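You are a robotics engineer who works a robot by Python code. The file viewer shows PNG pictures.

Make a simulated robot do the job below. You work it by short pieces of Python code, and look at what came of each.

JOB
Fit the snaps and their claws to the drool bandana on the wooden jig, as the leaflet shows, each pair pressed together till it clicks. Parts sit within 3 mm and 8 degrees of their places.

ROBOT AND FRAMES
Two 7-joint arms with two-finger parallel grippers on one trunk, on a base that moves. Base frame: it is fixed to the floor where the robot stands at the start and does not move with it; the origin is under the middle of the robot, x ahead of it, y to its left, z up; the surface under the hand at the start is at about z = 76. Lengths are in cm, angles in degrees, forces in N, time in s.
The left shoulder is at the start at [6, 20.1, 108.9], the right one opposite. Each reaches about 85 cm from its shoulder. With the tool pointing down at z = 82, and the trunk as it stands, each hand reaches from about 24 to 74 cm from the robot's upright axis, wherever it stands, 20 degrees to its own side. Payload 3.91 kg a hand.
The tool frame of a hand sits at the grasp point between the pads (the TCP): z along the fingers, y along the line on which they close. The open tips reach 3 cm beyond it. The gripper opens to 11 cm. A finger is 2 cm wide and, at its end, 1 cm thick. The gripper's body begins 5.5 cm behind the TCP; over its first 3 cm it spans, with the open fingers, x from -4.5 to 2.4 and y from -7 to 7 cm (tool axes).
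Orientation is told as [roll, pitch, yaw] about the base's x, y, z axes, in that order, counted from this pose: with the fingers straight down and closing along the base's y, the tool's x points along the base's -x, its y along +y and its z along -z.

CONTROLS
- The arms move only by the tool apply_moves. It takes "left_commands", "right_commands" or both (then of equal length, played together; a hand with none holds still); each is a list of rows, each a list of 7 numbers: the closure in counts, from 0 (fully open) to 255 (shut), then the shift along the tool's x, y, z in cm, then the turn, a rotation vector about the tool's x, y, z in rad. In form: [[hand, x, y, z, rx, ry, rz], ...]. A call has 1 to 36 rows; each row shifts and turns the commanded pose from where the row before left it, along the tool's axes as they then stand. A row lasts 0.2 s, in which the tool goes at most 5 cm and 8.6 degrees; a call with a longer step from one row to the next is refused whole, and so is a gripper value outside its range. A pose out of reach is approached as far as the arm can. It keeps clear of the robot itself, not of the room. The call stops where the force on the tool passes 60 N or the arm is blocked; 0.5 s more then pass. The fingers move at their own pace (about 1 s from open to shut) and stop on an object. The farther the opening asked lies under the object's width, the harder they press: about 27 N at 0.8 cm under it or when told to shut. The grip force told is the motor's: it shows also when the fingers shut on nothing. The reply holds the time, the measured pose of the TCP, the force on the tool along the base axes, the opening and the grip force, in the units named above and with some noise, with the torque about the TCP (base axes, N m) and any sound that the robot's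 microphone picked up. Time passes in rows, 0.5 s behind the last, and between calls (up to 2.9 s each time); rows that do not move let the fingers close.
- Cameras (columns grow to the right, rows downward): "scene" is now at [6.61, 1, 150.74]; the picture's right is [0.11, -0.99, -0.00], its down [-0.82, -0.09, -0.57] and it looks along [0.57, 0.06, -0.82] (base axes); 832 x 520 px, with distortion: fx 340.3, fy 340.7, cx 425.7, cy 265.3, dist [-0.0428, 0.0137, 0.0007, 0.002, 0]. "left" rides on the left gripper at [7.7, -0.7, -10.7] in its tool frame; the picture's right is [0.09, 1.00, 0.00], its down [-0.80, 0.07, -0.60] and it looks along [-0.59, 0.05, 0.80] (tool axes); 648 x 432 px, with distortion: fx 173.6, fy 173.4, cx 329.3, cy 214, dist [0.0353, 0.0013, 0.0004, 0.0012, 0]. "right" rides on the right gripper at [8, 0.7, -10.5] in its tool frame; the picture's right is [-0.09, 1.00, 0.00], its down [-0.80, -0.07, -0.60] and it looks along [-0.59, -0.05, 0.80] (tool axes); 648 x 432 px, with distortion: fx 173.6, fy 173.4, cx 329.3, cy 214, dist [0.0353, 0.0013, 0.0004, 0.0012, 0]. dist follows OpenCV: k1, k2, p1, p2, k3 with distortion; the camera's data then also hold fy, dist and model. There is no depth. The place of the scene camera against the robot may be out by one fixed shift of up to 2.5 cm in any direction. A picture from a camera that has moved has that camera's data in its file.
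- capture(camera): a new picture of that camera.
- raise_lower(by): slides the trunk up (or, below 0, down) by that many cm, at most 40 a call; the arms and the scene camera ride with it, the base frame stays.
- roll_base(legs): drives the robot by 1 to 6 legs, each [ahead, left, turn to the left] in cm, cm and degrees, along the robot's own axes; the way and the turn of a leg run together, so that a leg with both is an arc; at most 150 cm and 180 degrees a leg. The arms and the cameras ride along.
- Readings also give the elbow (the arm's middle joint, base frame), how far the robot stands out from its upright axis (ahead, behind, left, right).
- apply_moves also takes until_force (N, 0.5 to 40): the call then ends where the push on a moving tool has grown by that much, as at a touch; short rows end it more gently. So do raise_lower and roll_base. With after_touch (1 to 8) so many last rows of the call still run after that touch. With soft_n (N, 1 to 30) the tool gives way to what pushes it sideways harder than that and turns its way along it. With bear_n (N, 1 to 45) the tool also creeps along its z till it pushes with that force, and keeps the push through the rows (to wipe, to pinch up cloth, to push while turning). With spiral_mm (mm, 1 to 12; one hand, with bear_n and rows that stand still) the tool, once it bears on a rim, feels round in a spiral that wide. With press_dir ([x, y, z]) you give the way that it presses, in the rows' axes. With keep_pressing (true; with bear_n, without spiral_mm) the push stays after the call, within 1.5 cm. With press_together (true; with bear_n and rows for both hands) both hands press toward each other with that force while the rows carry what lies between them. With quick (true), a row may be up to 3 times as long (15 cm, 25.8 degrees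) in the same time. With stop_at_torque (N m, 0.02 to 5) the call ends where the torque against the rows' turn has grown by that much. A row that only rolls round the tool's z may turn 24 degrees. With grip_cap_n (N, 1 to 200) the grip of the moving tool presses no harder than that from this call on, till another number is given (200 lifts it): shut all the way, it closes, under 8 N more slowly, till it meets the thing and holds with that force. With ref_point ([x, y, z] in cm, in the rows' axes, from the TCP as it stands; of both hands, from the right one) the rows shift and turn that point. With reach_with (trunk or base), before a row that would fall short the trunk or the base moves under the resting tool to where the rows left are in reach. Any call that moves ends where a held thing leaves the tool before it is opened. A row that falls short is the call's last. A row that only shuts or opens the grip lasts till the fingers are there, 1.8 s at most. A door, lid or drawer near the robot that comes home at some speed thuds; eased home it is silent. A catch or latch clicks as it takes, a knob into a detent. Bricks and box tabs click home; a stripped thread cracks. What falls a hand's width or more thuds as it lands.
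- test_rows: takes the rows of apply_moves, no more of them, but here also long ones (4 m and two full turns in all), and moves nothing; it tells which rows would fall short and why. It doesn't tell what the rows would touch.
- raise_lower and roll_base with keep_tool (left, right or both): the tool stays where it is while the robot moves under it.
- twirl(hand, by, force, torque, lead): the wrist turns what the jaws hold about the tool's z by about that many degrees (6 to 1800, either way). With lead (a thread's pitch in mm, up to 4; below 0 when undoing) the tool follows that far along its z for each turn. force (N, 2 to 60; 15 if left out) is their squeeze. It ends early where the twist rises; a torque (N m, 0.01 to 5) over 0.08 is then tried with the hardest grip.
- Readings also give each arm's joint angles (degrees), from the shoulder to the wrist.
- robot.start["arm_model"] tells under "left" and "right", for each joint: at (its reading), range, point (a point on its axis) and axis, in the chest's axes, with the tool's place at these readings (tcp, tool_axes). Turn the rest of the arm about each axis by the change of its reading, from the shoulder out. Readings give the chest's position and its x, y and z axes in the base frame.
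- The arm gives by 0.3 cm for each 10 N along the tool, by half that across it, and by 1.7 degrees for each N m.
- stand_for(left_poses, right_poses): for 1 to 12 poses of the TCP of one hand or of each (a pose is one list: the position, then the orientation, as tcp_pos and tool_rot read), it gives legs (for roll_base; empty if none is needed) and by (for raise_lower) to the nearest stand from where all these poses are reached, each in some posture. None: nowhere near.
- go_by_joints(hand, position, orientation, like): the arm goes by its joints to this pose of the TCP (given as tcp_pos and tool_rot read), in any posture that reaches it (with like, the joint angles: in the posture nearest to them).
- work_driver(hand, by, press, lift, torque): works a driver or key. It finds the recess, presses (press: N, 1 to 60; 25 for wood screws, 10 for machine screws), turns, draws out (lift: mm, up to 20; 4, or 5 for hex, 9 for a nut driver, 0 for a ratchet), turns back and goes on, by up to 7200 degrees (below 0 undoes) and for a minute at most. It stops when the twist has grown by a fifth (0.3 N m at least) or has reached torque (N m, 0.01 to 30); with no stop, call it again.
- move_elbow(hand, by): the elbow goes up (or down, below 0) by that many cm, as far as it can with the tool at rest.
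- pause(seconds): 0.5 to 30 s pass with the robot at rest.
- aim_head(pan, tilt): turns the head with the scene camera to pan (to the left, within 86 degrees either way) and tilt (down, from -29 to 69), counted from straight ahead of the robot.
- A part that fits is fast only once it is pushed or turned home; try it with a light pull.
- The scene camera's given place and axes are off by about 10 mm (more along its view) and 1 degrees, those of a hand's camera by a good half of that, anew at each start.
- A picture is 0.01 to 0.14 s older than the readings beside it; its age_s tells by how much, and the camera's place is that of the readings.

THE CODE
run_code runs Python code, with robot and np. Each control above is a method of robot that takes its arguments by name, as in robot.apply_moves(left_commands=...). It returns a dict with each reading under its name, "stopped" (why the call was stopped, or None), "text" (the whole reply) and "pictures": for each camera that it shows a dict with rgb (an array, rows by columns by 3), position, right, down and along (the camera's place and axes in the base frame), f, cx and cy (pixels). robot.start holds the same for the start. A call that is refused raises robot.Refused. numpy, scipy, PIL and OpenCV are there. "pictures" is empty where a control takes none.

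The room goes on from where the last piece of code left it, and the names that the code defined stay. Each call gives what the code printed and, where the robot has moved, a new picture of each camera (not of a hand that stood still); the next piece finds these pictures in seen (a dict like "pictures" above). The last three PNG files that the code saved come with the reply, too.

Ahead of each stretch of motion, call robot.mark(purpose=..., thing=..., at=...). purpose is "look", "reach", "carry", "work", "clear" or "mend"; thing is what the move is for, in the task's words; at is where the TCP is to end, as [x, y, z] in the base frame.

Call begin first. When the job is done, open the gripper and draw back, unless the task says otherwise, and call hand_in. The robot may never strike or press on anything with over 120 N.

Request:
begin()

```text
The code runs in /workdir/runs/start0.
time: 0.0
left_tcp_pos: [39.28, 21.06, 105.25]
left_tool_rot: [0.0, 0.1, 0.0]
left_contact_force: [1.4, -0.2, -0.1]
left_torque: [-0.02, -0.01, -0.03]
left_finger_gap: 11.02
left_gripper_force: 0.0
left_joint angles: [-9.6, 12.3, -1.2, 110.3, -22.2, 62.3, 19.7]
left_elbow: [13.28, 30.64, 140.37]
right_tcp_pos: [35.56, -45.06, 100.41]
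right_tool_rot: [0.0, 0.1, 0.1]
right_contact_force: [-0.7, 0.5, -0.6]
right_torque: [-0.05, -0.02, -0.02]
right_finger_gap: 11.0
right_gripper_force: 0.0
right_joint angles: [29.0, 11.5, -4.8, 103.4, -19.1, 55.2, -24.0]
right_elbow: [11.84, -34.72, 138.92]
trunk travel left (down, up): [-53.3, 5.7]
robot x, y, heading: [-0.24, -0.12, -0.1]
stands out: [44.3, 28.7, 37.0, 52.0]
chest position: [0.19, -0.07, 108.87]
chest axes: [[1.0, 0.0, -0.0013], [0.0, 1.0, 0.0005], [0.0013, -0.0005, 1.0]]
head pan, tilt: [6.5, 55.3]
at 0 s; pictures: scene, right, left
```

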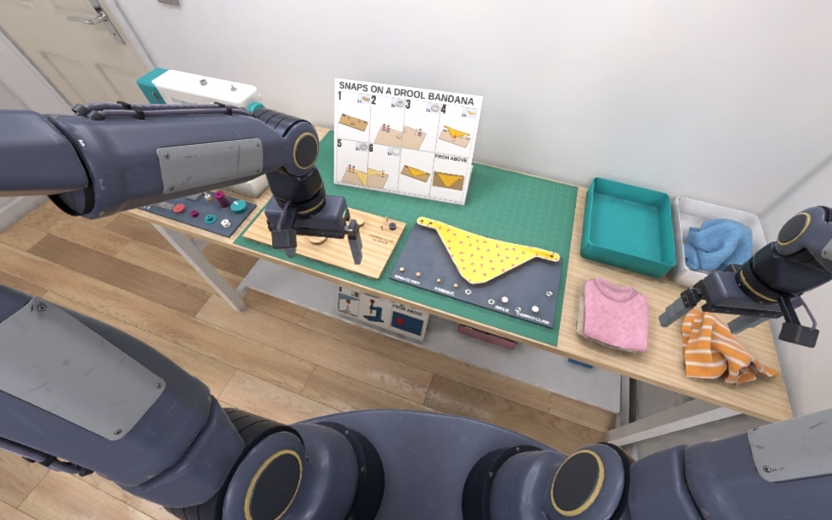

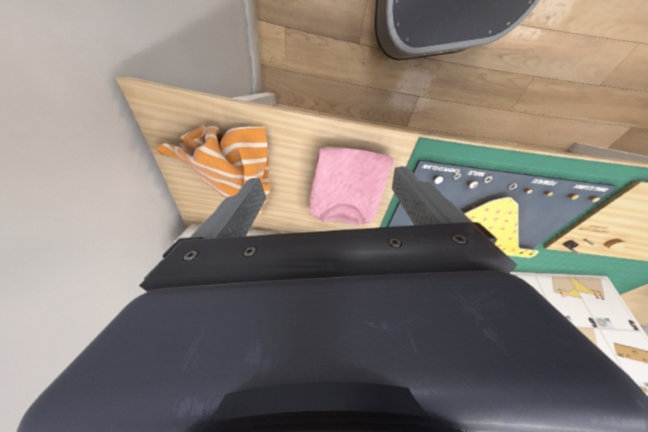

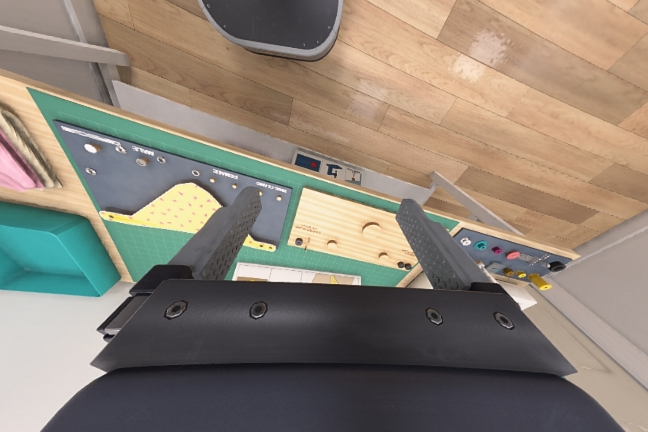

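```python
import cv2, os
from PIL import Image
print(robot.start.keys())
P=robot.start['pictures']
for k,v in P.items():
    print(k,{a:(b if a!='rgb' else b.shape) for a,b in v.items()})
def crop(p,x0,y0,x1,y1,s,name):
    im=p['rgb'] if isinstance(p,dict) else p
    c=cv2.resize(np.ascontiguousarray(im[y0:y1,x0:x1]),None,fx=s,fy=s,interpolation=cv2.INTER_CUBIC)
    Image.fromarray(c.astype(np.uint8)).save(name)
crop(P['scene'],325,70,495,210,7,'a.png')
crop(P['scene'],380,200,580,340,6,'b.png')
crop(P['left'],270,170,450,290,7,'c.png')
print(robot.start['arm_model'])
```

```text
dict_keys(['stopped', 'text', 'time', 'left_tcp_pos', 'left_tool_rot', 'left_contact_force', 'left_torque', 'left_finger_gap', 'left_gripper_force', 'left_joint angles', 'left_elbow', 'right_tcp_pos', 'right_tool_rot', 'right_contact_force', 'right_torque', 'right_finger_gap', 'right_gripper_force', 'right_joint angles', 'right_elbow', 'trunk travel left (down, up)', 'robot x, y, heading', 'stands out', 'chest position', 'chest axes', 'head pan, tilt', 'pictures', 'arm_model'])
scene {'position': array([  6.61,   1.  , 150.74]), 'right': array([ 1.130e-01, -9.936e-01, -6.000e-04]), 'down': array([-0.8172, -0.0926, -0.5689]), 'along': array([ 0.5652,  0.0648, -0.8224]), 'f': 340.3, 'cx': 425.7, 'cy': 265.3, 'fy': 340.7, 'dist': array([-0.0428,  0.0137,  0.0007,  0.002 ,  0.    ]), 'model': 'radial', 'age_s': 0.042, 'rgb': (520, 832, 3)}
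right {'position': array([ 27.37, -44.49, 111.06]), 'right': array([0.0884, 0.9961, 0.0018]), 'down': array([ 0.8015, -0.0723,  0.5936]), 'along': array([ 0.5913, -0.051 , -0.8048]), 'f': 173.6, 'cx': 329.3, 'cy': 214.0, 'fy': 173.4, 'dist': array([0.0353, 0.0013, 0.0004, 0.0012, 0.    ]), 'model': 'radial', 'age_s': 0.033, 'rgb': (432, 648, 3)}
left {'position': array([ 31.51,  20.19, 115.91]), 'right': array([-0.0879,  0.9961,  0.    ]), 'down': array([0.8024, 0.0708, 0.5926]), 'along': array([ 0.5903,  0.0521, -0.8055]), 'f': 173.6, 'cx': 329.3, 'cy': 214.0, 'fy': 173.4, 'dist': array([0.0353, 0.0013, 0.0004, 0.0012, 0.    ]), 'model': 'radial', 'age_s': 0.04, 'rgb': (432, 648, 3)}
{'left': {'at': [-9.56, 12.34, -1.16, 110.27, -22.24, 62.29, 19.71], 'range': [[-129.0, 129.0], [-84.0, 118.0], [-147.0, 147.0], [2.0, 152.0], [-164.0, 164.0], [-115.0, 115.0], [-172.0, 172.0]], 'point': [[5.87, 14.66, -15.09], [5.85, 20.19, 0.02], [7.98, 23.25, 9.45], [12.94, 30.4, 31.45], [21.27, 27.42, 26.83], [38.97, 21.08, 17.0], [38.98, 21.08, 10.0]], 'axis': [[-0.0013, 0.3433, 0.9392], [0.1665, 0.9262, -0.3383], [-0.2095, -0.3021, -0.93], [0.1469, 0.9306, -0.3354], [-0.8343, 0.2987, 0.4634], [0.3372, 0.9414, 0.0001], [-0.0017, 0.0005, 1.0]], 'slides': [False, False, False, False, False, False, False], 'tcp': [39.0, 21.07, -3.5], 'tool_axes': [[-1.0, 0.0, -0.0017], [0.0, 1.0, -0.0005], [0.0017, -0.0005, -1.0]]}, 'right': {'at': [28.96, 11.52, -4.82, 103.4, -19.13, 55.25, -23.97], 'range': [[-129.0, 129.0], [-84.0, 118.0], [-147.0, 147.0], [2.0, 152.0], [-164.0, 164.0], [-115.0, 115.0], [-172.0, 172.0]], 'point': [[5.87, -14.58, -15.08], [5.85, -20.09, 0.04], [7.61, -24.42, 9.04], [11.72, -34.51, 30.04], [19.23, -37.84, 24.37], [35.18, -44.93, 12.3], [35.19, -44.93, 5.3]], 'axis': [[0.0013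, 0.3425, -0.9395], [0.4838, 0.8221, 0.3003], [0.1736, -0.4265, 0.8877], [0.5541, 0.7875, 0.2699], [0.7518, -0.3341, -0.5686], [0.4063, 0.9137, 0.0003], [0.0018, -0.0004, -1.0]], 'slides': [False, False, False, False, False, False, False], 'tcp': [35.21, -44.94, -8.2], 'tool_axes': [[-1.0, 0.0, -0.0018], [0.0, 1.0, -0.0004], [0.0018, -0.0004, -1.0]]}}
at 0 s; pictures: a.png, b.png, c.png
```

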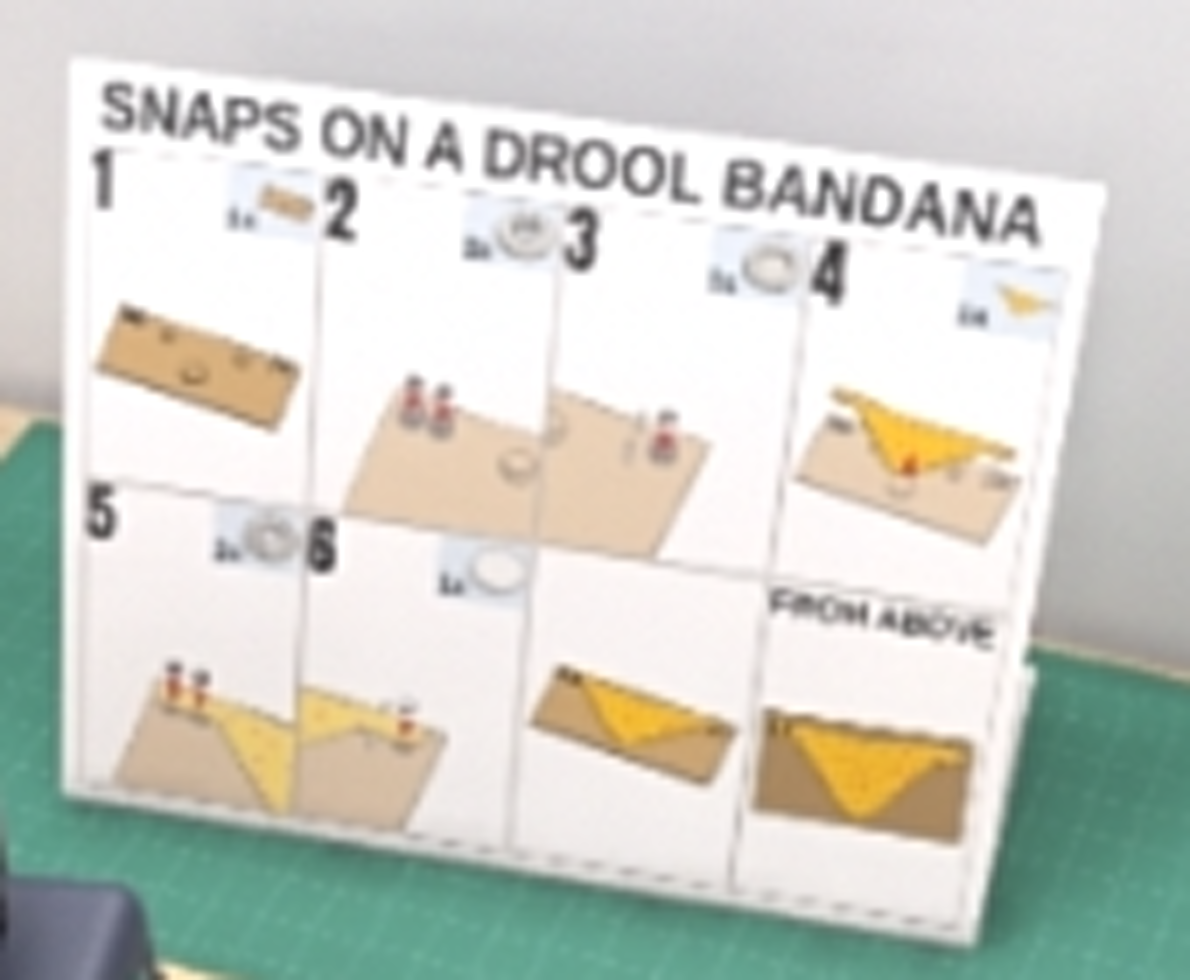

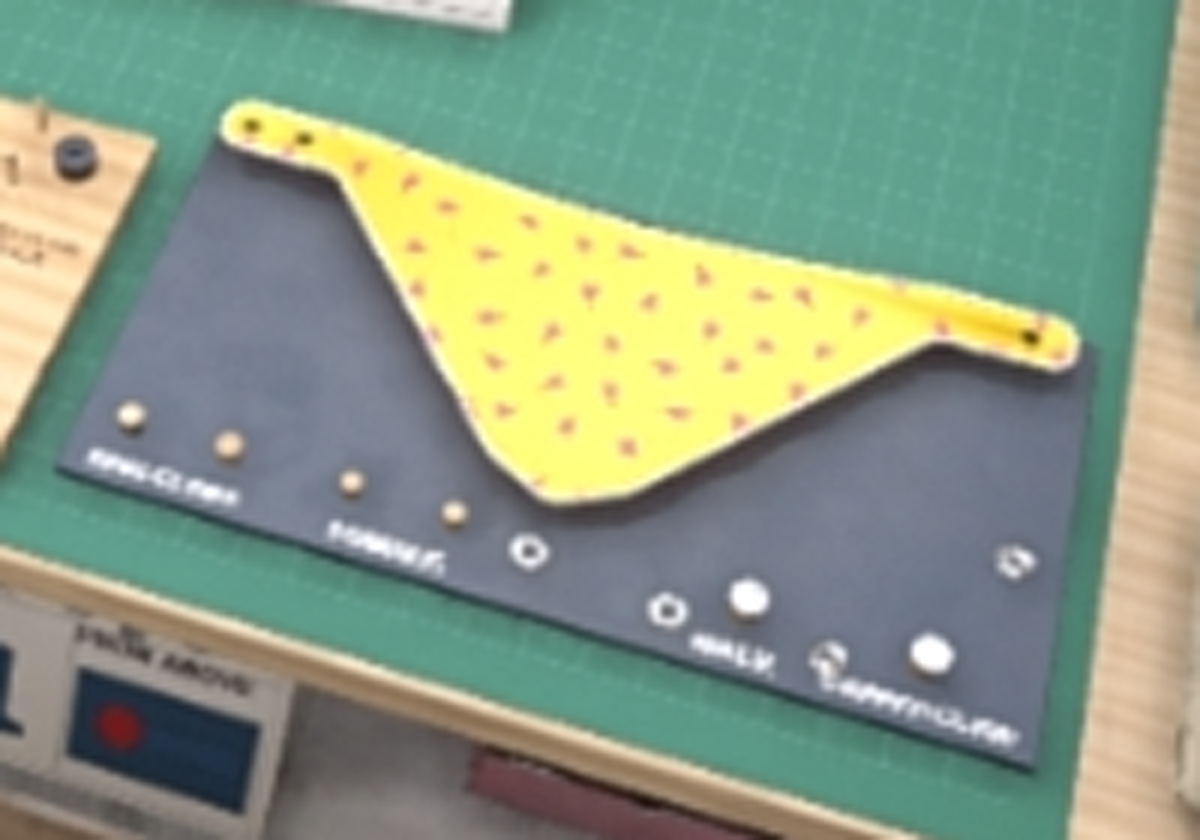

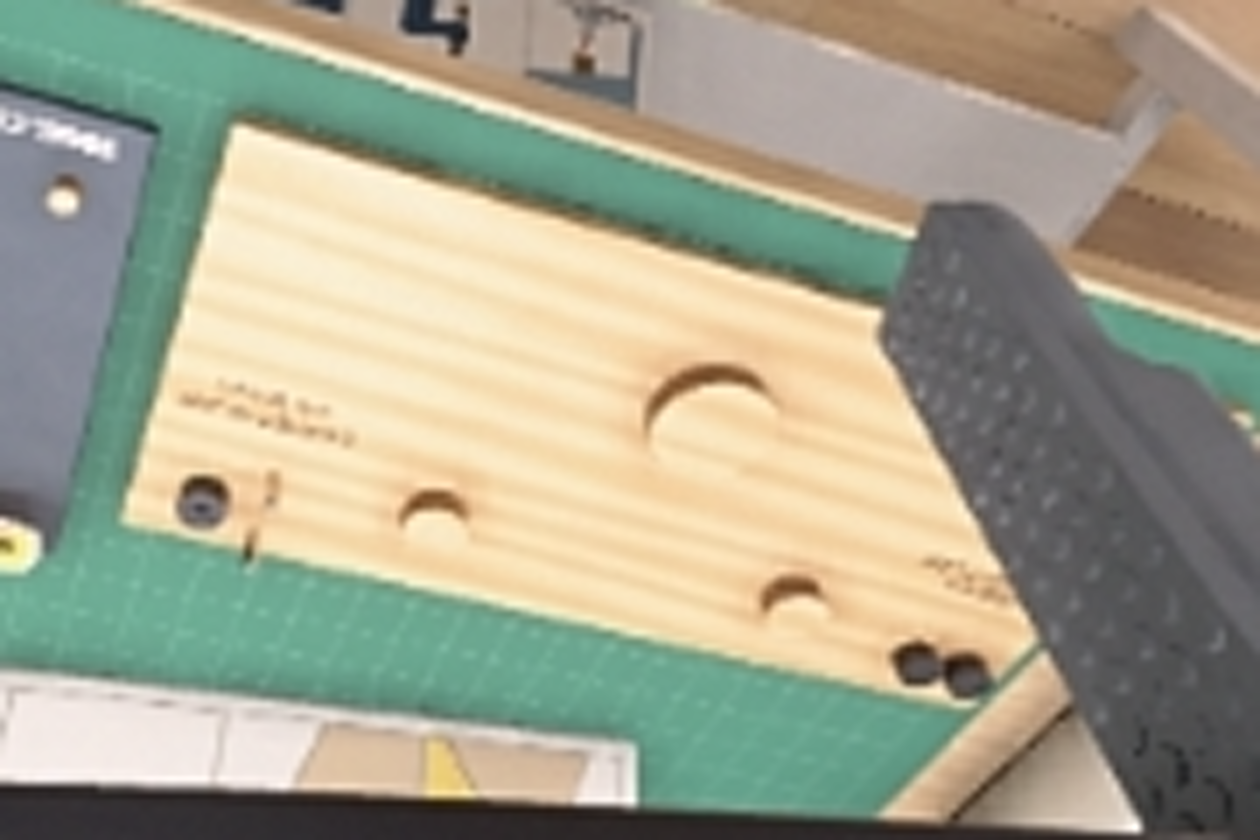

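```python
from scipy.spatial.transform import Rotation as Rot
def Kof(p): return np.array([[p['f'],0,p['cx']],[0,p.get('fy',p['f']),p['cy']],[0,0,1.]])
def Rof(p):
    M=np.array([p['right'],p['down'],p['along']],float).T
    U,S,V=np.linalg.svd(M); return U@V
def ray(p,u,v):
    n=cv2.undistortPointsIter(np.array([[[u,v]]],float),Kof(p),np.array(p['dist'],float),None,None,(3,100,1e-9))[0,0]
    d=Rof(p)@np.array([n[0],n[1],1.]); return d/np.linalg.norm(d)
def onz(p,u,v,z):
    d=ray(p,u,v); o=np.array(p['position'],float); return o+d*(z-o[2])/d[2]
def proj(p,X):
    X=np.atleast_2d(np.array(X,float)); Xc=(X-np.array(p['position']))@Rof(p)
    uv,_=cv2.projectPoints(Xc,np.zeros(3),np.zeros(3),Kof(p),np.array(p['dist'],float)); return uv[:,0,:]
def tri(obs):
    A=np.zeros((3,3));b=np.zeros(3)
    for p,u,v in obs:
        d=ray(p,u,v);M=np.eye(3)-np.outer(d,d);A+=M;b+=M@np.array(p['position'])
    X=np.linalg.solve(A,b)
    return X,[np.round(proj(p,X)[0]-[u,v],1) for p,u,v in obs]
def cap(cam,n=6):
    ps=[]
    for i in range(n):
        r=robot.capture(camera=cam); ps.append(r['pictures'][cam])
    q=dict(ps[-1]); q['rgbf']=np.mean([p['rgb'].astype(np.float32) for p in ps],0); q['rgb']=np.clip(q['rgbf']+.5,0,255).astype(np.uint8)
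    for k in ['position','right','down','along']: q[k]=np.mean([p[k] for p in ps],0)
    q['reply']=r; q['all']=ps
    return q
np.set_printoptions(precision=2,suppress=True,linewidth=160)
S0=cap('scene',8)
print(S0['reply']['text'])
print([ (p['position'],p['along']) for p in S0['all'][:3]])
print(np.std([p['rgb'].astype(float) for p in S0['all']],0).mean())
pts={'ring1':(402,269),'ring2':(418,274),'fem1':(438.5,280),'fem2':(455.5,285),'o1':(468,292),'o2':(491,301.5),'male':(504.5,299.5),'x1':(518,310),'cap':(535,309),'x2':(549,293.5),
'bh1':(422,221),'bh2':(430.5,223),'bh3':(551.5,256),'die3':(392.5,226.5),'jigFR':(379,277),'jigBR':(406,223),'jigFL':(243,236),'leafBL':(335,183),'leafBR':(465,205),'edge1':(230,247),'edge2':(790,420),'matFL':(389,278),'matFR':(552,328)}
for k,(u,v) in pts.items(): print(k,onz(S0,u,v,76.8))
crop(S0,325,70,495,210,8,'a.png')
crop(S0,380,245,570,335,8,'b.png')
```

```text
taken
[(array([  6.61,   1.  , 150.74]), array([ 0.57,  0.06, -0.82])), (array([  6.61,   1.  , 150.74]), array([ 0.57,  0.06, -0.82])), (array([  6.61,   1.  , 150.74]), array([ 0.57,  0.06, -0.82]))]
0.7052659265008631
ring1 [55.55 12.87 76.8 ]
ring2 [54.47  8.5  76.8 ]
fem1 [53.24  3.05 76.8 ]
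fem2 [52.24 -1.38 76.8 ]
o1 [50.54 -4.63 76.8 ]
o2 [ 48.48 -10.37  76.8 ]
male [ 49.41 -13.7   76.8 ]
x1 [ 46.86 -16.91  76.8 ]
cap [ 47.59 -21.05  76.8 ]
x2 [ 52.38 -24.85  76.8 ]
bh1 [72.84  9.66 76.8 ]
bh2 [72.35  7.13 76.8 ]
bh3 [ 64.3 -26.6  76.8]
die3 [69.8  17.84 76.8 ]
jigFR [52.42 18.41 76.8 ]
jigBR [71.56 14.17 76.8 ]
jigFL [61.66 59.84 76.8 ]
leafBL [85.94 39.3  76.8 ]
leafBR [80.71 -2.45 76.8 ]
edge1 [57.46 61.86 76.8 ]
edge2 [ 27.56 -71.69  76.8 ]
matFL [52.41 15.78 76.8 ]
matFR [ 42.97 -24.72  76.8 ]
at 0 s; pictures: a.png, b.png
```

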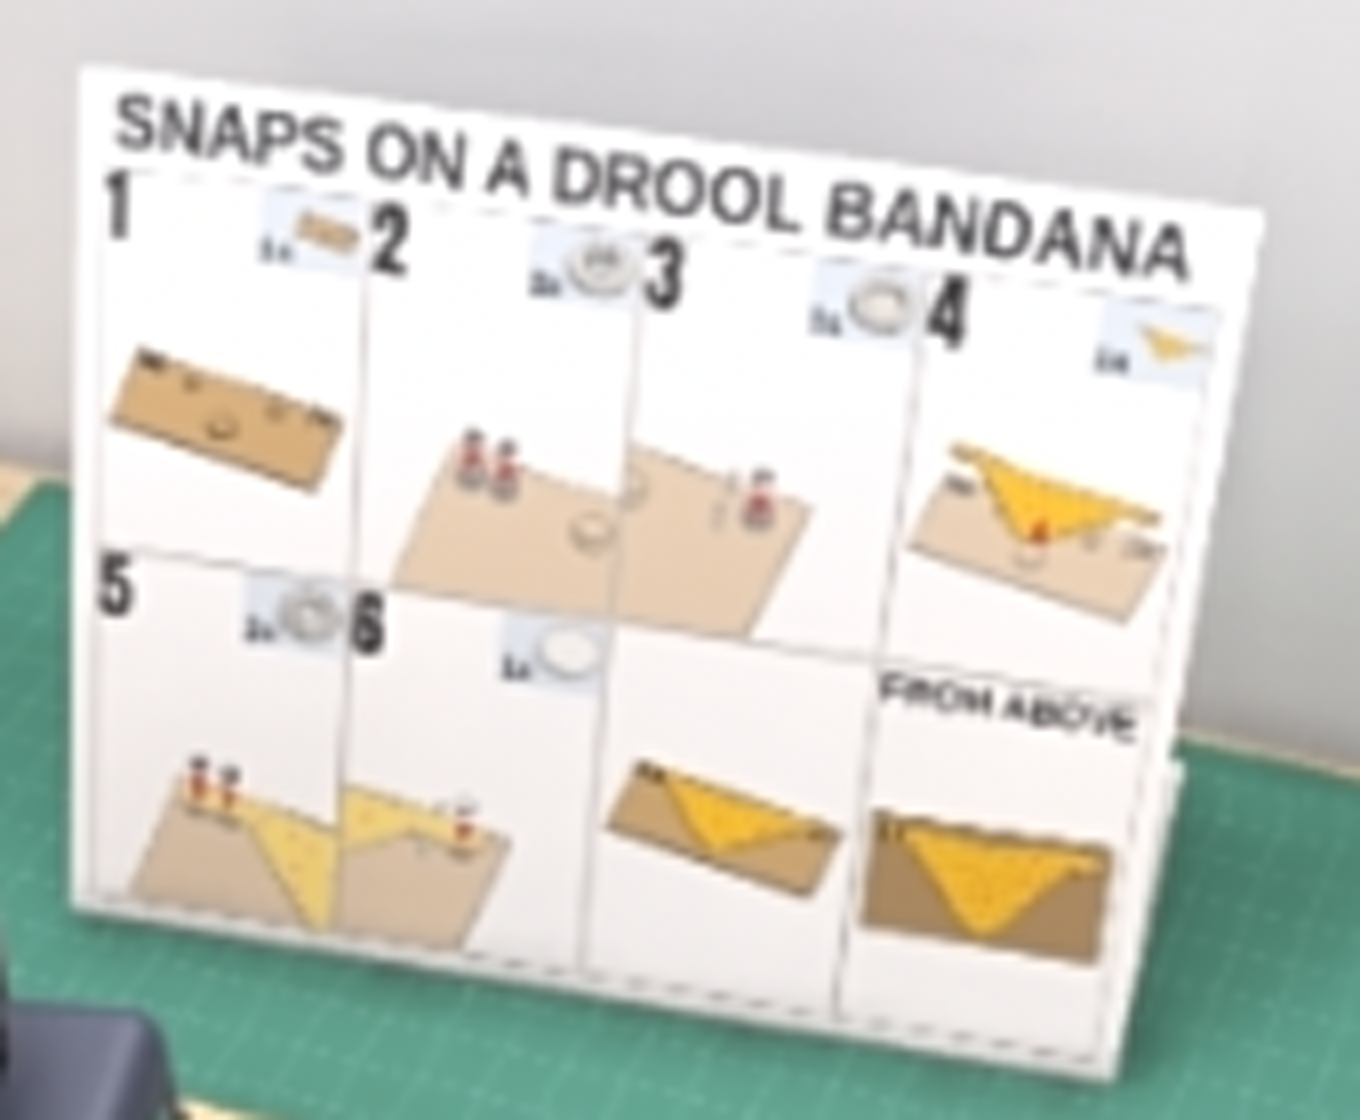

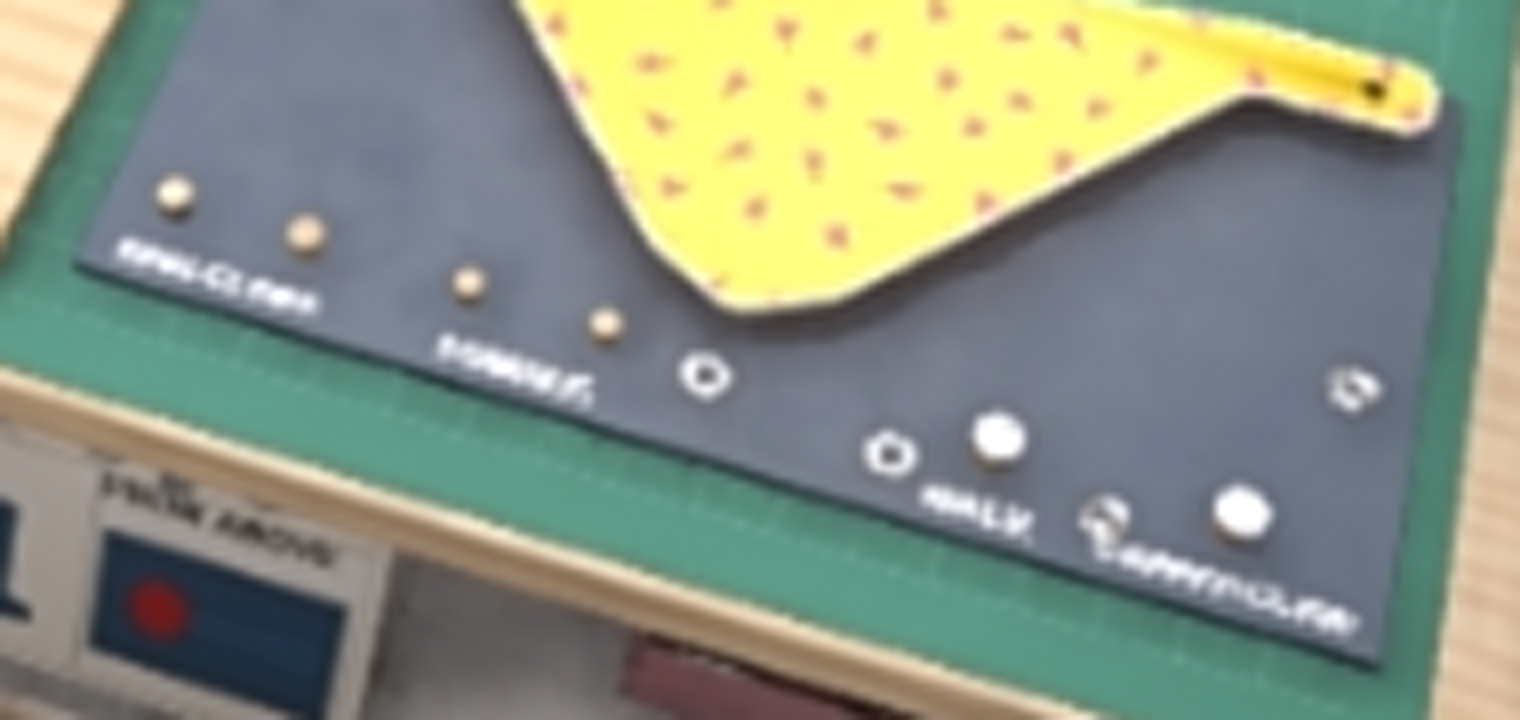

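```python
L0=cap('left',6);R0=cap('right',6)
for z in (5,15,25,35):
    print(z,onz(L0,305,58,z),onz(L0,225,40,z),onz(L0,340,10,z),'|',onz(R0,400,57,z),onz(R0,500,37,z),onz(R0,378,10,z))
# shelf
for z in (10,20,30,40):
    print('shelf',z,onz(S0,243,308,z),onz(S0,615,437,z),onz(L0,112,80,z))
print(tri([(S0,535,309),(L0,91,148),(R0,439,180)]))
print(tri([(S0,402,269),(L0,279,198),(R0,594,199)]))
print(tri([(S0,392.5,226.5),(L0,299,241.5),(R0,571,245)]))
crop(L0,40,105,300,265,5,'a.png')
crop(R0,400,150,640,280,5,'b.png')
poses=[[52.4,-24.9,79.5,0,0,-12],[47.6,-21,80,0,0,-12],[50.5,-4.6,79.5,0,0,-12],[69.8,17.8,82,0,0,-12],[77.9,54,82,0,0,-12]]
print(robot.stand_for(left_poses=poses))
print(robot.stand_for(right_poses=poses))
```

```text
5 [23.1   7.92  5.  ] [ 20.99 -27.43   5.  ] [ 7.59 22.43  5.  ] | [ 21.27 -12.16   5.  ] [20.08 27.73  5.  ] [  6.85 -23.22   5.  ]
15 [23.86  9.03 15.  ] [ 21.94 -23.14  15.  ] [ 9.75 22.22 15.  ] | [ 21.85 -15.21  15.  ] [20.77 20.92 15.  ] [  8.78 -25.22  15.  ]
25 [24.62 10.13 25.  ] [ 22.89 -18.85  25.  ] [11.9  22.02 25.  ] | [ 22.42 -18.26  25.  ] [21.45 14.11 25.  ] [ 10.72 -27.23  25.  ]
35 [25.38 11.24 35.  ] [ 23.84 -14.55  35.  ] [14.06 21.82 35.  ] | [ 23.   -21.31  35.  ] [22.14  7.3  35.  ] [ 12.65 -29.23  35.  ]
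shelf 10 [69.54 94.6  10.  ] [ 33.17 -67.7   10.  ] [ 41.17 -80.04  10.  ]
shelf 20 [65.07 87.95 20.  ] [ 31.29 -62.82  20.  ] [ 40.25 -70.57  20.  ]
shelf 30 [60.6 81.3 30. ] [ 29.4  -57.94  30.  ] [ 39.34 -61.11  30.  ]
shelf 40 [56.13 74.65 40.  ] [ 27.51 -53.06  40.  ] [ 38.43 -51.65  40.  ]
(array([ 45.81, -22.54,  79.17]), [array([9.6, 2.7]), array([13.9, -2.1]), array([7.2, 5.5])])
(array([54.51, 10.98, 77.73]), [array([6.4, 2. ]), array([ 5.9, -3.1]), array([5.9, 5.6])])
(array([68.78, 15.83, 78.02]), [array([6. , 0.5]), array([ 5. , -3.8]), array([5.4, 4.8])])
{'stopped': None, 'text': 'legs: [[22.5, 7.5, 0.0], [0.0, 0.0, -30.0]]\nby: 0.0', 'legs': [[22.5, 7.5, 0.0], [0.0, 0.0, -30.0]], 'by': 0.0, 'pictures': {}}
{'stopped': None, 'text': 'legs: [[30.0, 37.5, 0.0], [0.0, 0.0, 15.0]]\nby: 0.0', 'legs': [[30.0, 37.5, 0.0], [0.0, 0.0, 15.0]], 'by': 0.0, 'pictures': {}}
at 0 s; pictures: scene, a.png, b.png
```

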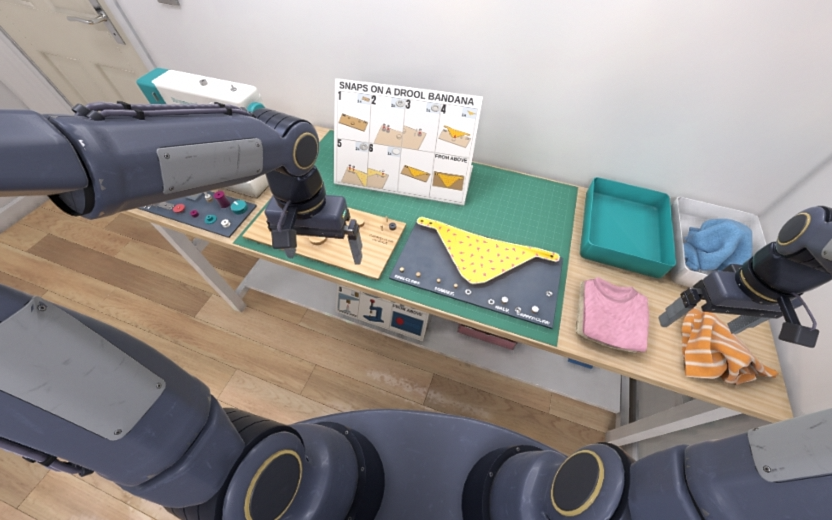

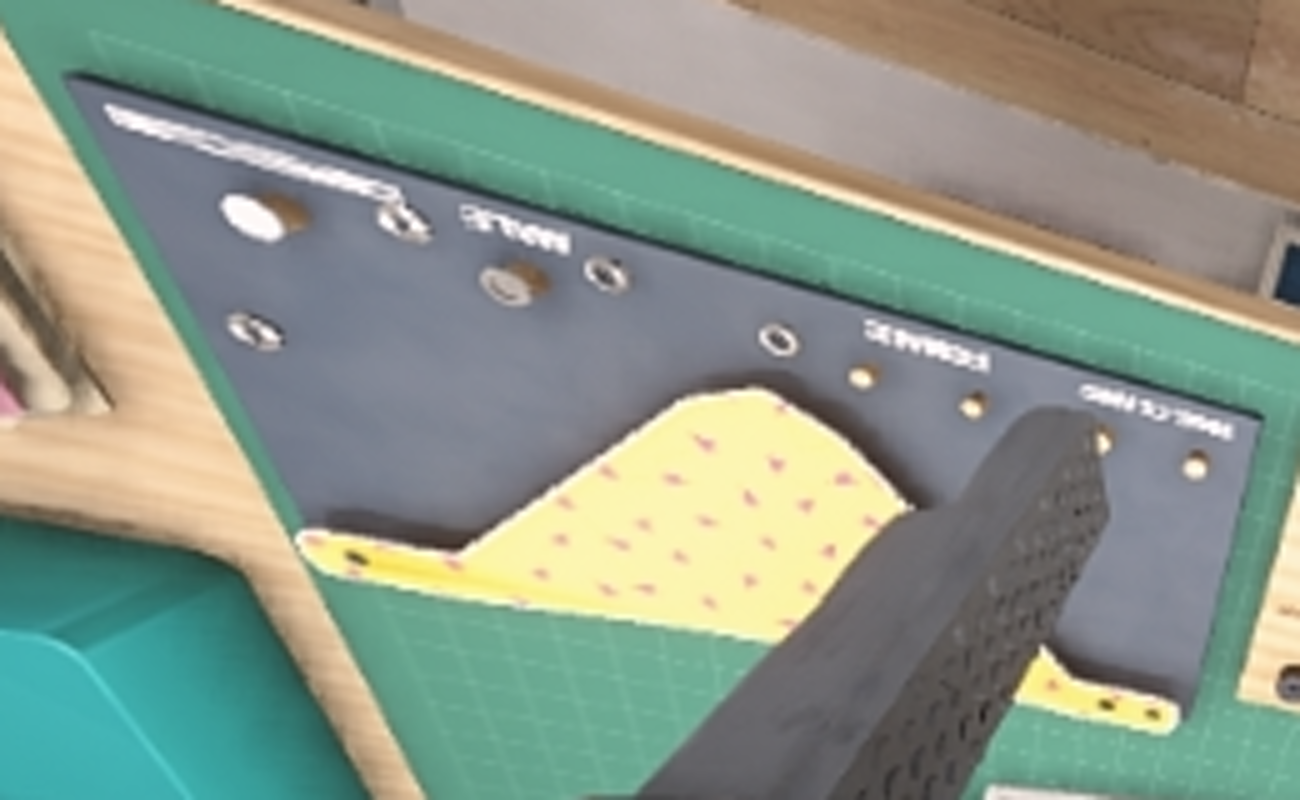

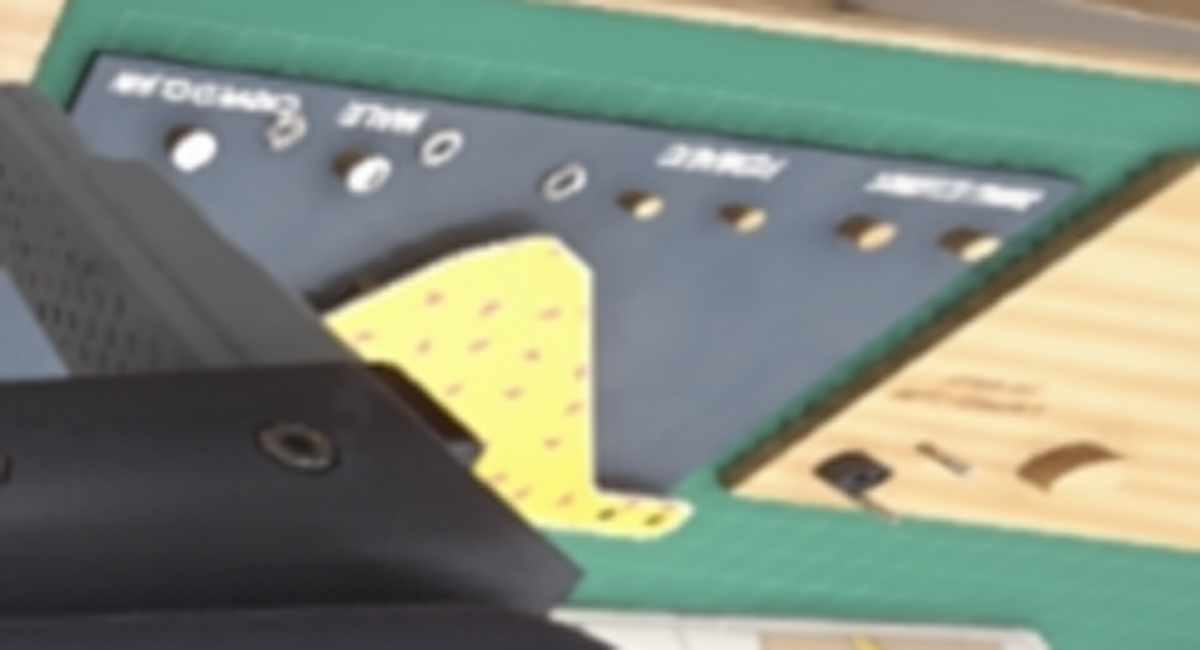

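```python
robot.mark(purpose="reach",thing="snaps, claws and the wooden jig",at=[58.9,23.8,105.2])
r=robot.roll_base(legs=[[14.6,13.5,-12.6]])
print(r['text'])
S1=cap('scene',6);L1=cap('left',6);R1=cap('right',4)
for p in (S1,L1,R1): print(p['position'],p['along'])
print(np.std([p['position'] for p in L1['all']],0))
```

```text
time: 1.9
left_tcp_pos: [59.17, 23.56, 105.14]
left_tool_rot: [-0.1, 0.3, -12.7]
left_contact_force: [0.9, -0.3, 0.0]
left_torque: [0.01, 0.01, 0.01]
left_finger_gap: 11.02
left_gripper_force: 0.0
left_joint angles: [-9.5, 12.5, -1.2, 110.2, -22.3, 62.3, 19.7]
left_elbow: [35.41, 38.37, 140.3]
right_tcp_pos: [40.91, -40.05, 100.57]
right_tool_rot: [0.0, 0.1, -12.7]
right_contact_force: [0.5, 0.2, -0.3]
right_torque: [0.0, 0.01, -0.03]
right_finger_gap: 11.0
right_gripper_force: 0.0
right_joint angles: [28.9, 11.5, -4.8, 103.4, -19.1, 55.3, -24.0]
right_elbow: [20.12, -24.59, 138.86]
trunk travel left (down, up): [-53.3, 5.7]
robot x, y, heading: [16.12, 11.6, -12.8]
stands out: [44.4, 28.7, 37.0, 52.0]
chest position: [16.24, 11.73, 108.94]
chest axes: [[0.9757, -0.2191, -0.0016], [0.2191, 0.9757, 0.0003], [0.0015, -0.0006, 1.0]]
head pan, tilt: [6.5, 55.3]
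[ 22.8   11.25 150.74] [ 0.57 -0.06 -0.82]
[ 51.37  24.61 115.93] [ 0.59 -0.08 -0.81]
[ 33.2  -37.73 110.99] [ 0.56 -0.18 -0.81]
[0. 0. 0.]
at 2 s; pictures: scene, right, left
```

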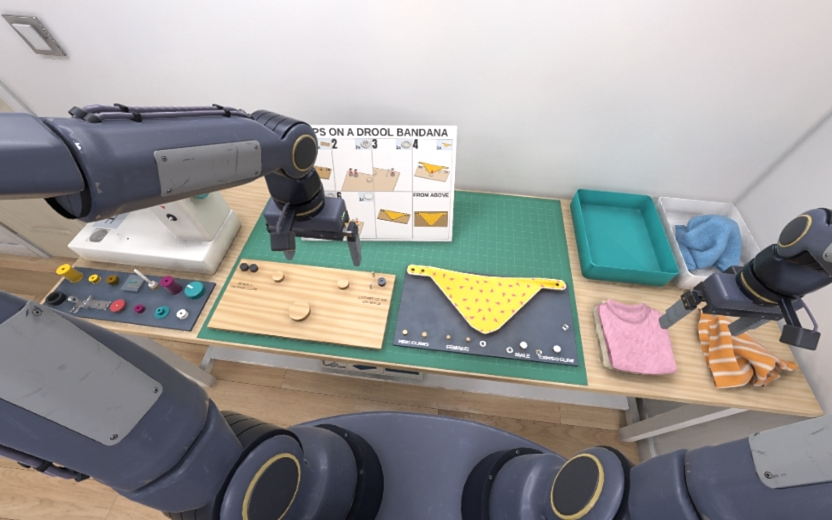

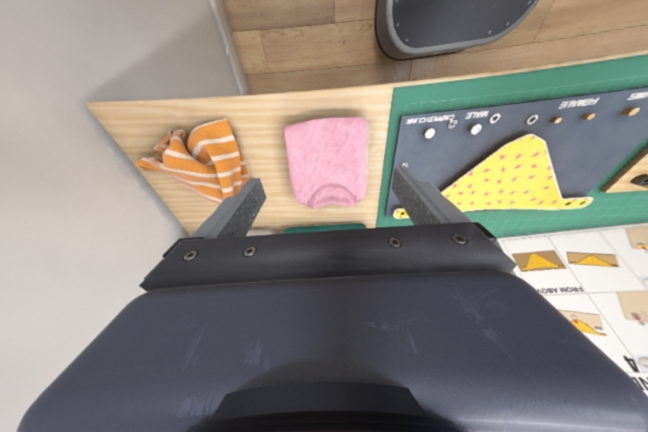

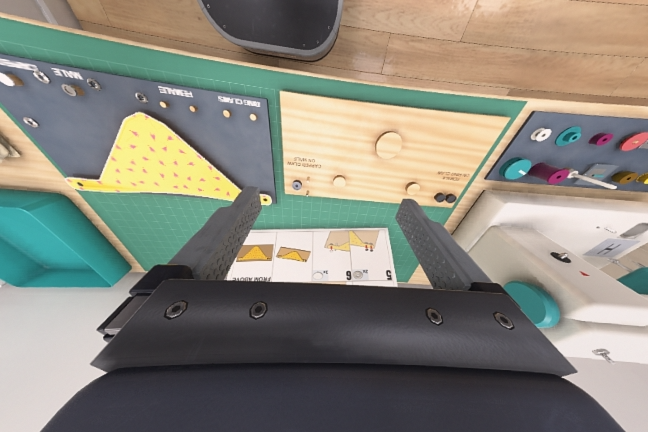

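```python
crop(S1,310,120,465,245,9,'a.png')
crop(S1,200,250,410,355,7,'b.png')
crop(S1,390,255,590,375,7,'c.png')
```

```text
at 2 s; pictures: a.png, b.png, c.png
```

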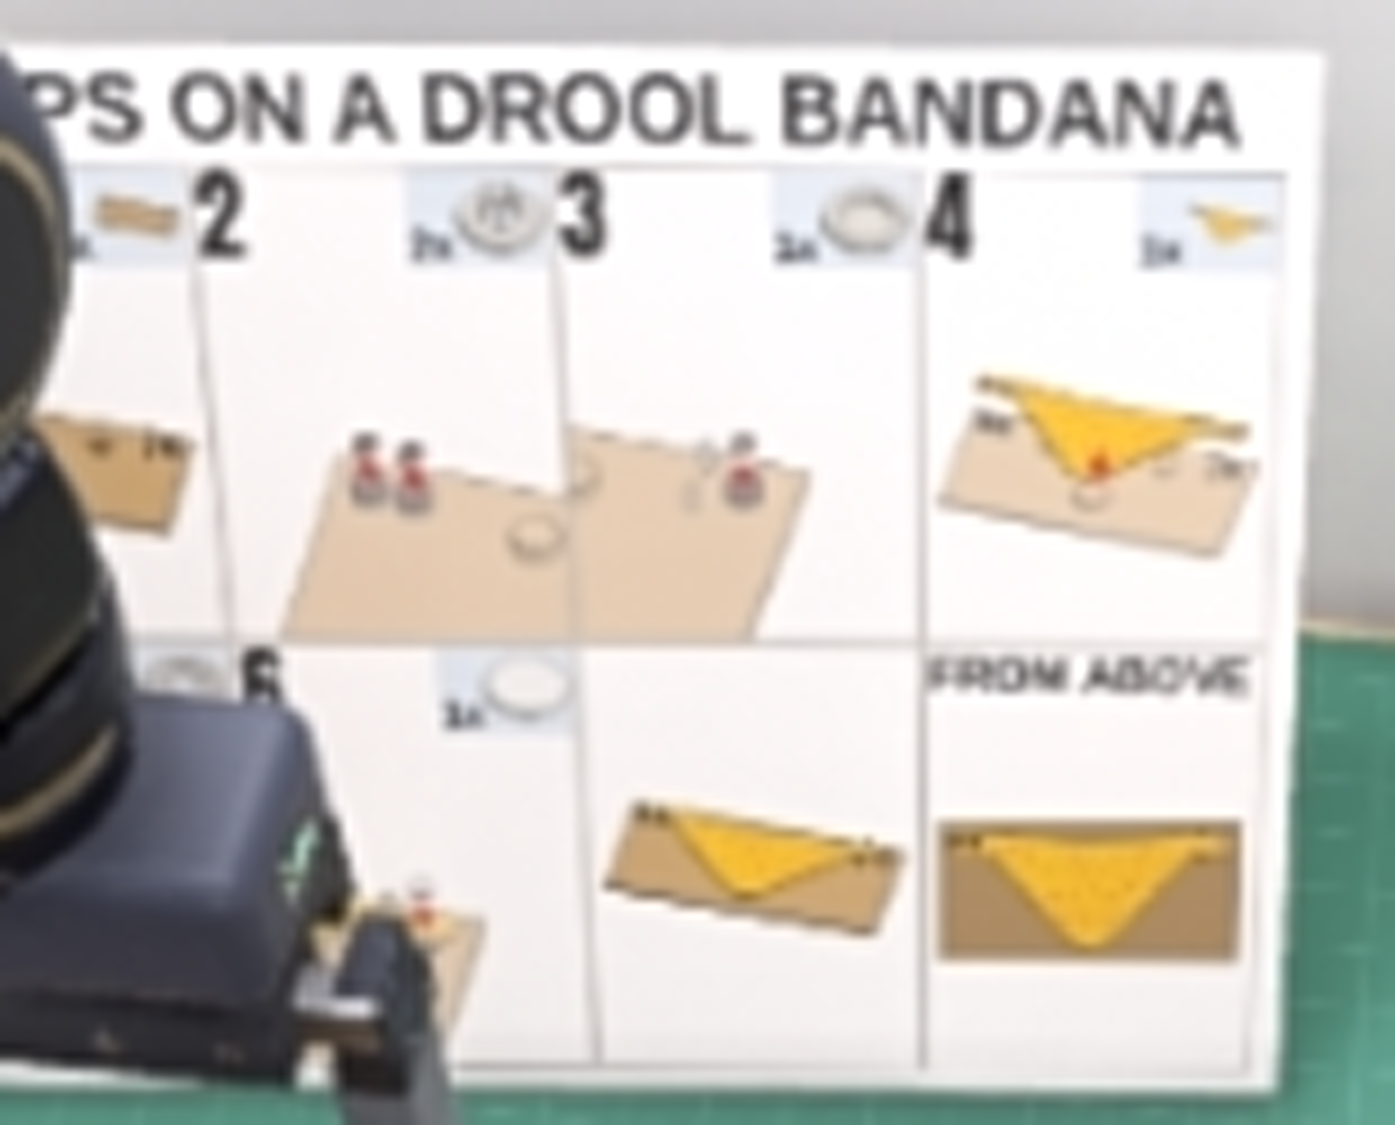

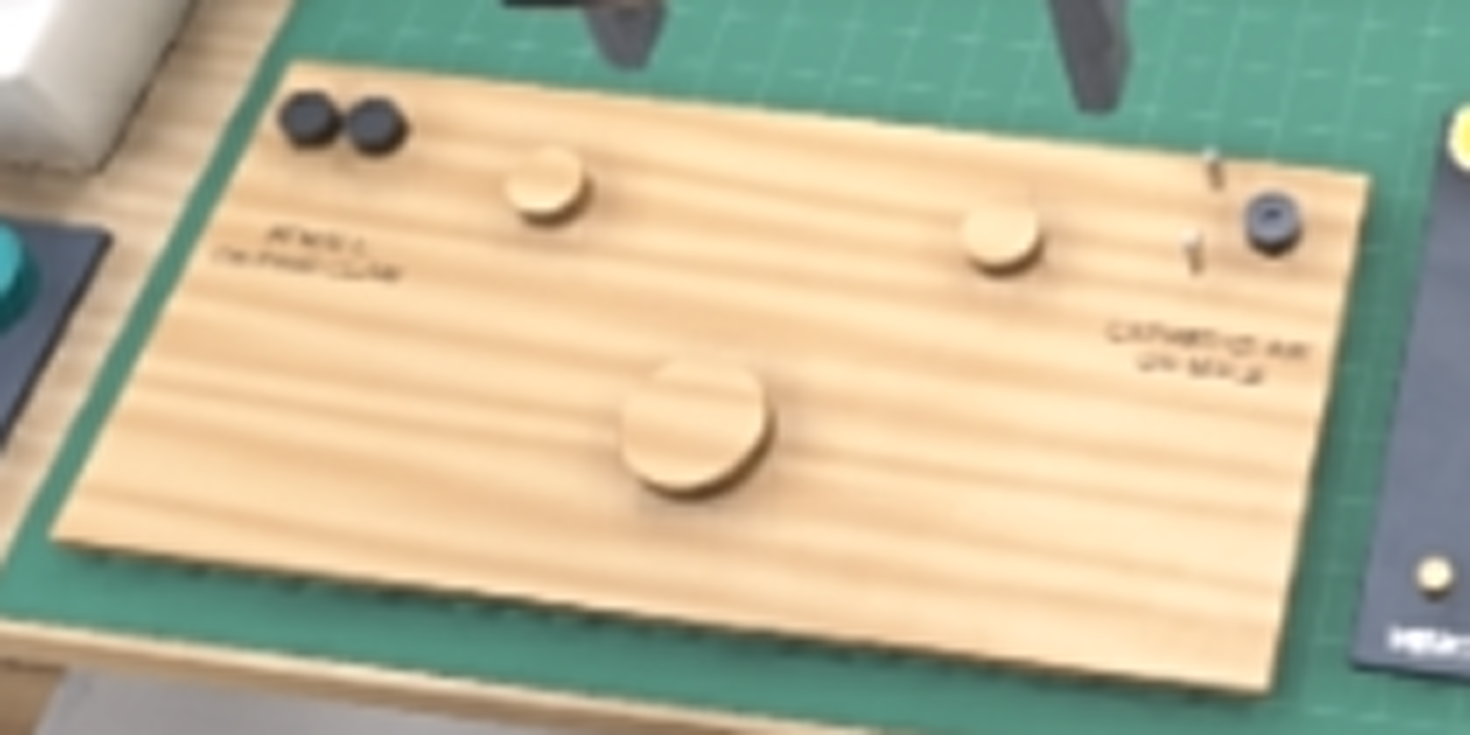

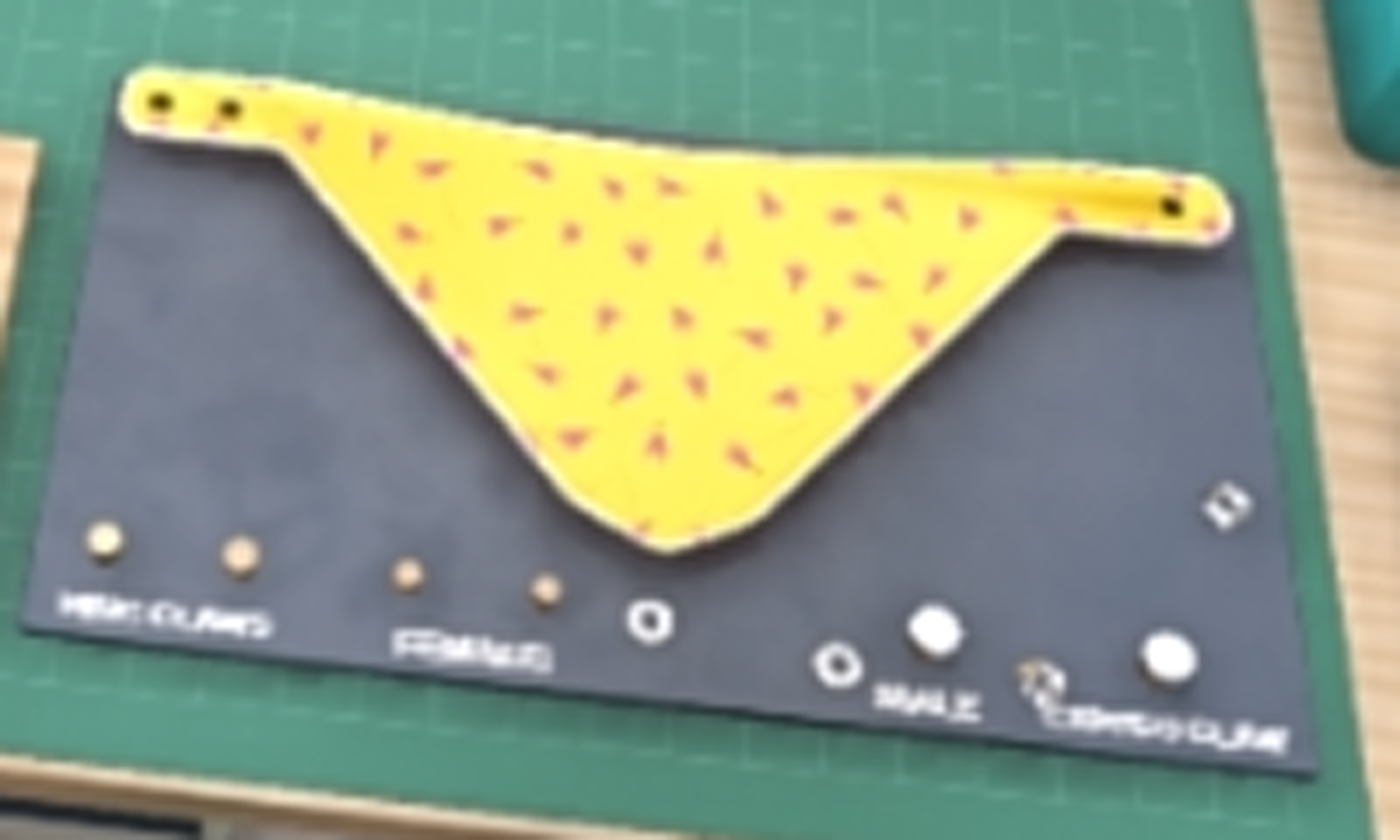

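```python
HD=-12.66
nv=np.array([np.cos(np.radians(HD)),np.sin(np.radians(HD)),0]);uv_=np.array([-nv[1],nv[0],0]);zv=np.array([0,0,1.])
def T(n,u,z): return nv*n+uv_*u+zv*z
def toT(X): X=np.array(X,float); return np.stack([X@nv,X@uv_,X[...,2]],-1)
RB=np.diag([-1.,1,-1])
def Rrpy(rpy): return Rot.from_euler('xyz',rpy,degrees=True).as_matrix()@RB
def rpyR(R): return Rot.from_matrix(R@RB).as_euler('xyz',degrees=True)
for nm,o in {'TR':[(S0,483,96),(S1,457,125.5)],'BR':[(S0,464.3,205),(S1,452,241)],'ic2':[(S0,399.5,103),(S1,365.5,143.5)],'ic3':[(S0,434.5,107.7),(S1,405.5,143.7)],'ic6':[(S0,395.7,151),(S1,368,195.6)],
 'die3':[(S0,392.2,225.8),(S1,381.3,280.8)],'bh1':[(S0,421.6,220.4),(S1,412.4,269.2)],'bh3':[(S0,551.2,255.7),(S1,556.9,284.1)],'o1':[(S0,467.8,291.4),(S1,482.5,343.2)]}.items():
    X,e=tri(o);print(nm,X,toT(X),e)
print(toT(onz(S1,243.8,266,78.5)),toT(onz(S1,253.3,267.3,78.5)))
print(toT(onz(L1,440,197.5,78.5)),toT(onz(L1,451,198.5,78.5)),toT(onz(L1,297,185.5,78.5)))
print(toT(r['left_tcp_pos']),toT(r['right_tcp_pos']))
im=L1['rgb'][::-1,::-1]
crop(im,648-405,432-290,648-225,432-220,8,'a.png')
crop(im,648-480,432-215,648-275,432-120,7,'b.png')
im=R1['rgb'][::-1,::-1]
crop(im,0,432-225,648-385,432-85,5,'c.png')
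```

```text
TR [ 95.77  -4.16 102.72] [ 94.35  16.93 102.72] [array([ 0.1, -0.2]), array([-0.1,  0.2])]
BR [81.25 -2.34 76.35] [79.79 15.52 76.35] [array([ 0.3, -0.2]), array([-0.3,  0.3])]
ic2 [95.49 18.39 99.55] [89.14 38.87 99.55] [array([ 0.4, -0.4]), array([-0.4,  0.5])]
ic3 [95.01  8.59 99.04] [90.82 29.21 99.04] [array([ 0.3, -0.4]), array([-0.3,  0.5])]
ic6 [90.02 19.42 87.55] [83.58 38.68 87.55] [array([ 0.3, -0.2]), array([-0.3,  0.3])]
die3 [69.39 17.66 77.7 ] [63.83 32.44 77.7 ] [array([ 0.4, -0.2]), array([-0.4,  0.3])]
bh1 [71.39  9.51 78.74] [67.57 24.93 78.74] [array([ 0.3, -0.2]), array([-0.2,  0.2])]
bh3 [ 63.4  -26.1   78.17] [ 67.57 -11.57  78.17] [array([ 0.3, -0.2]), array([-0.2,  0.2])]
o1 [50.52 -4.61 77.23] [50.3   6.58 77.23] [array([ 0.3, -0.2]), array([-0.3,  0.3])]
[63.83 68.93 78.5 ] [63.72 66.23 78.5 ]
[64.72 64.5  78.5 ] [64.77 67.26 78.5 ] [64.41 29.34 78.5 ]
[ 52.57  35.96 105.14] [ 48.69 -30.11 100.57]
at 2 s; pictures: a.png, b.png, c.png
```

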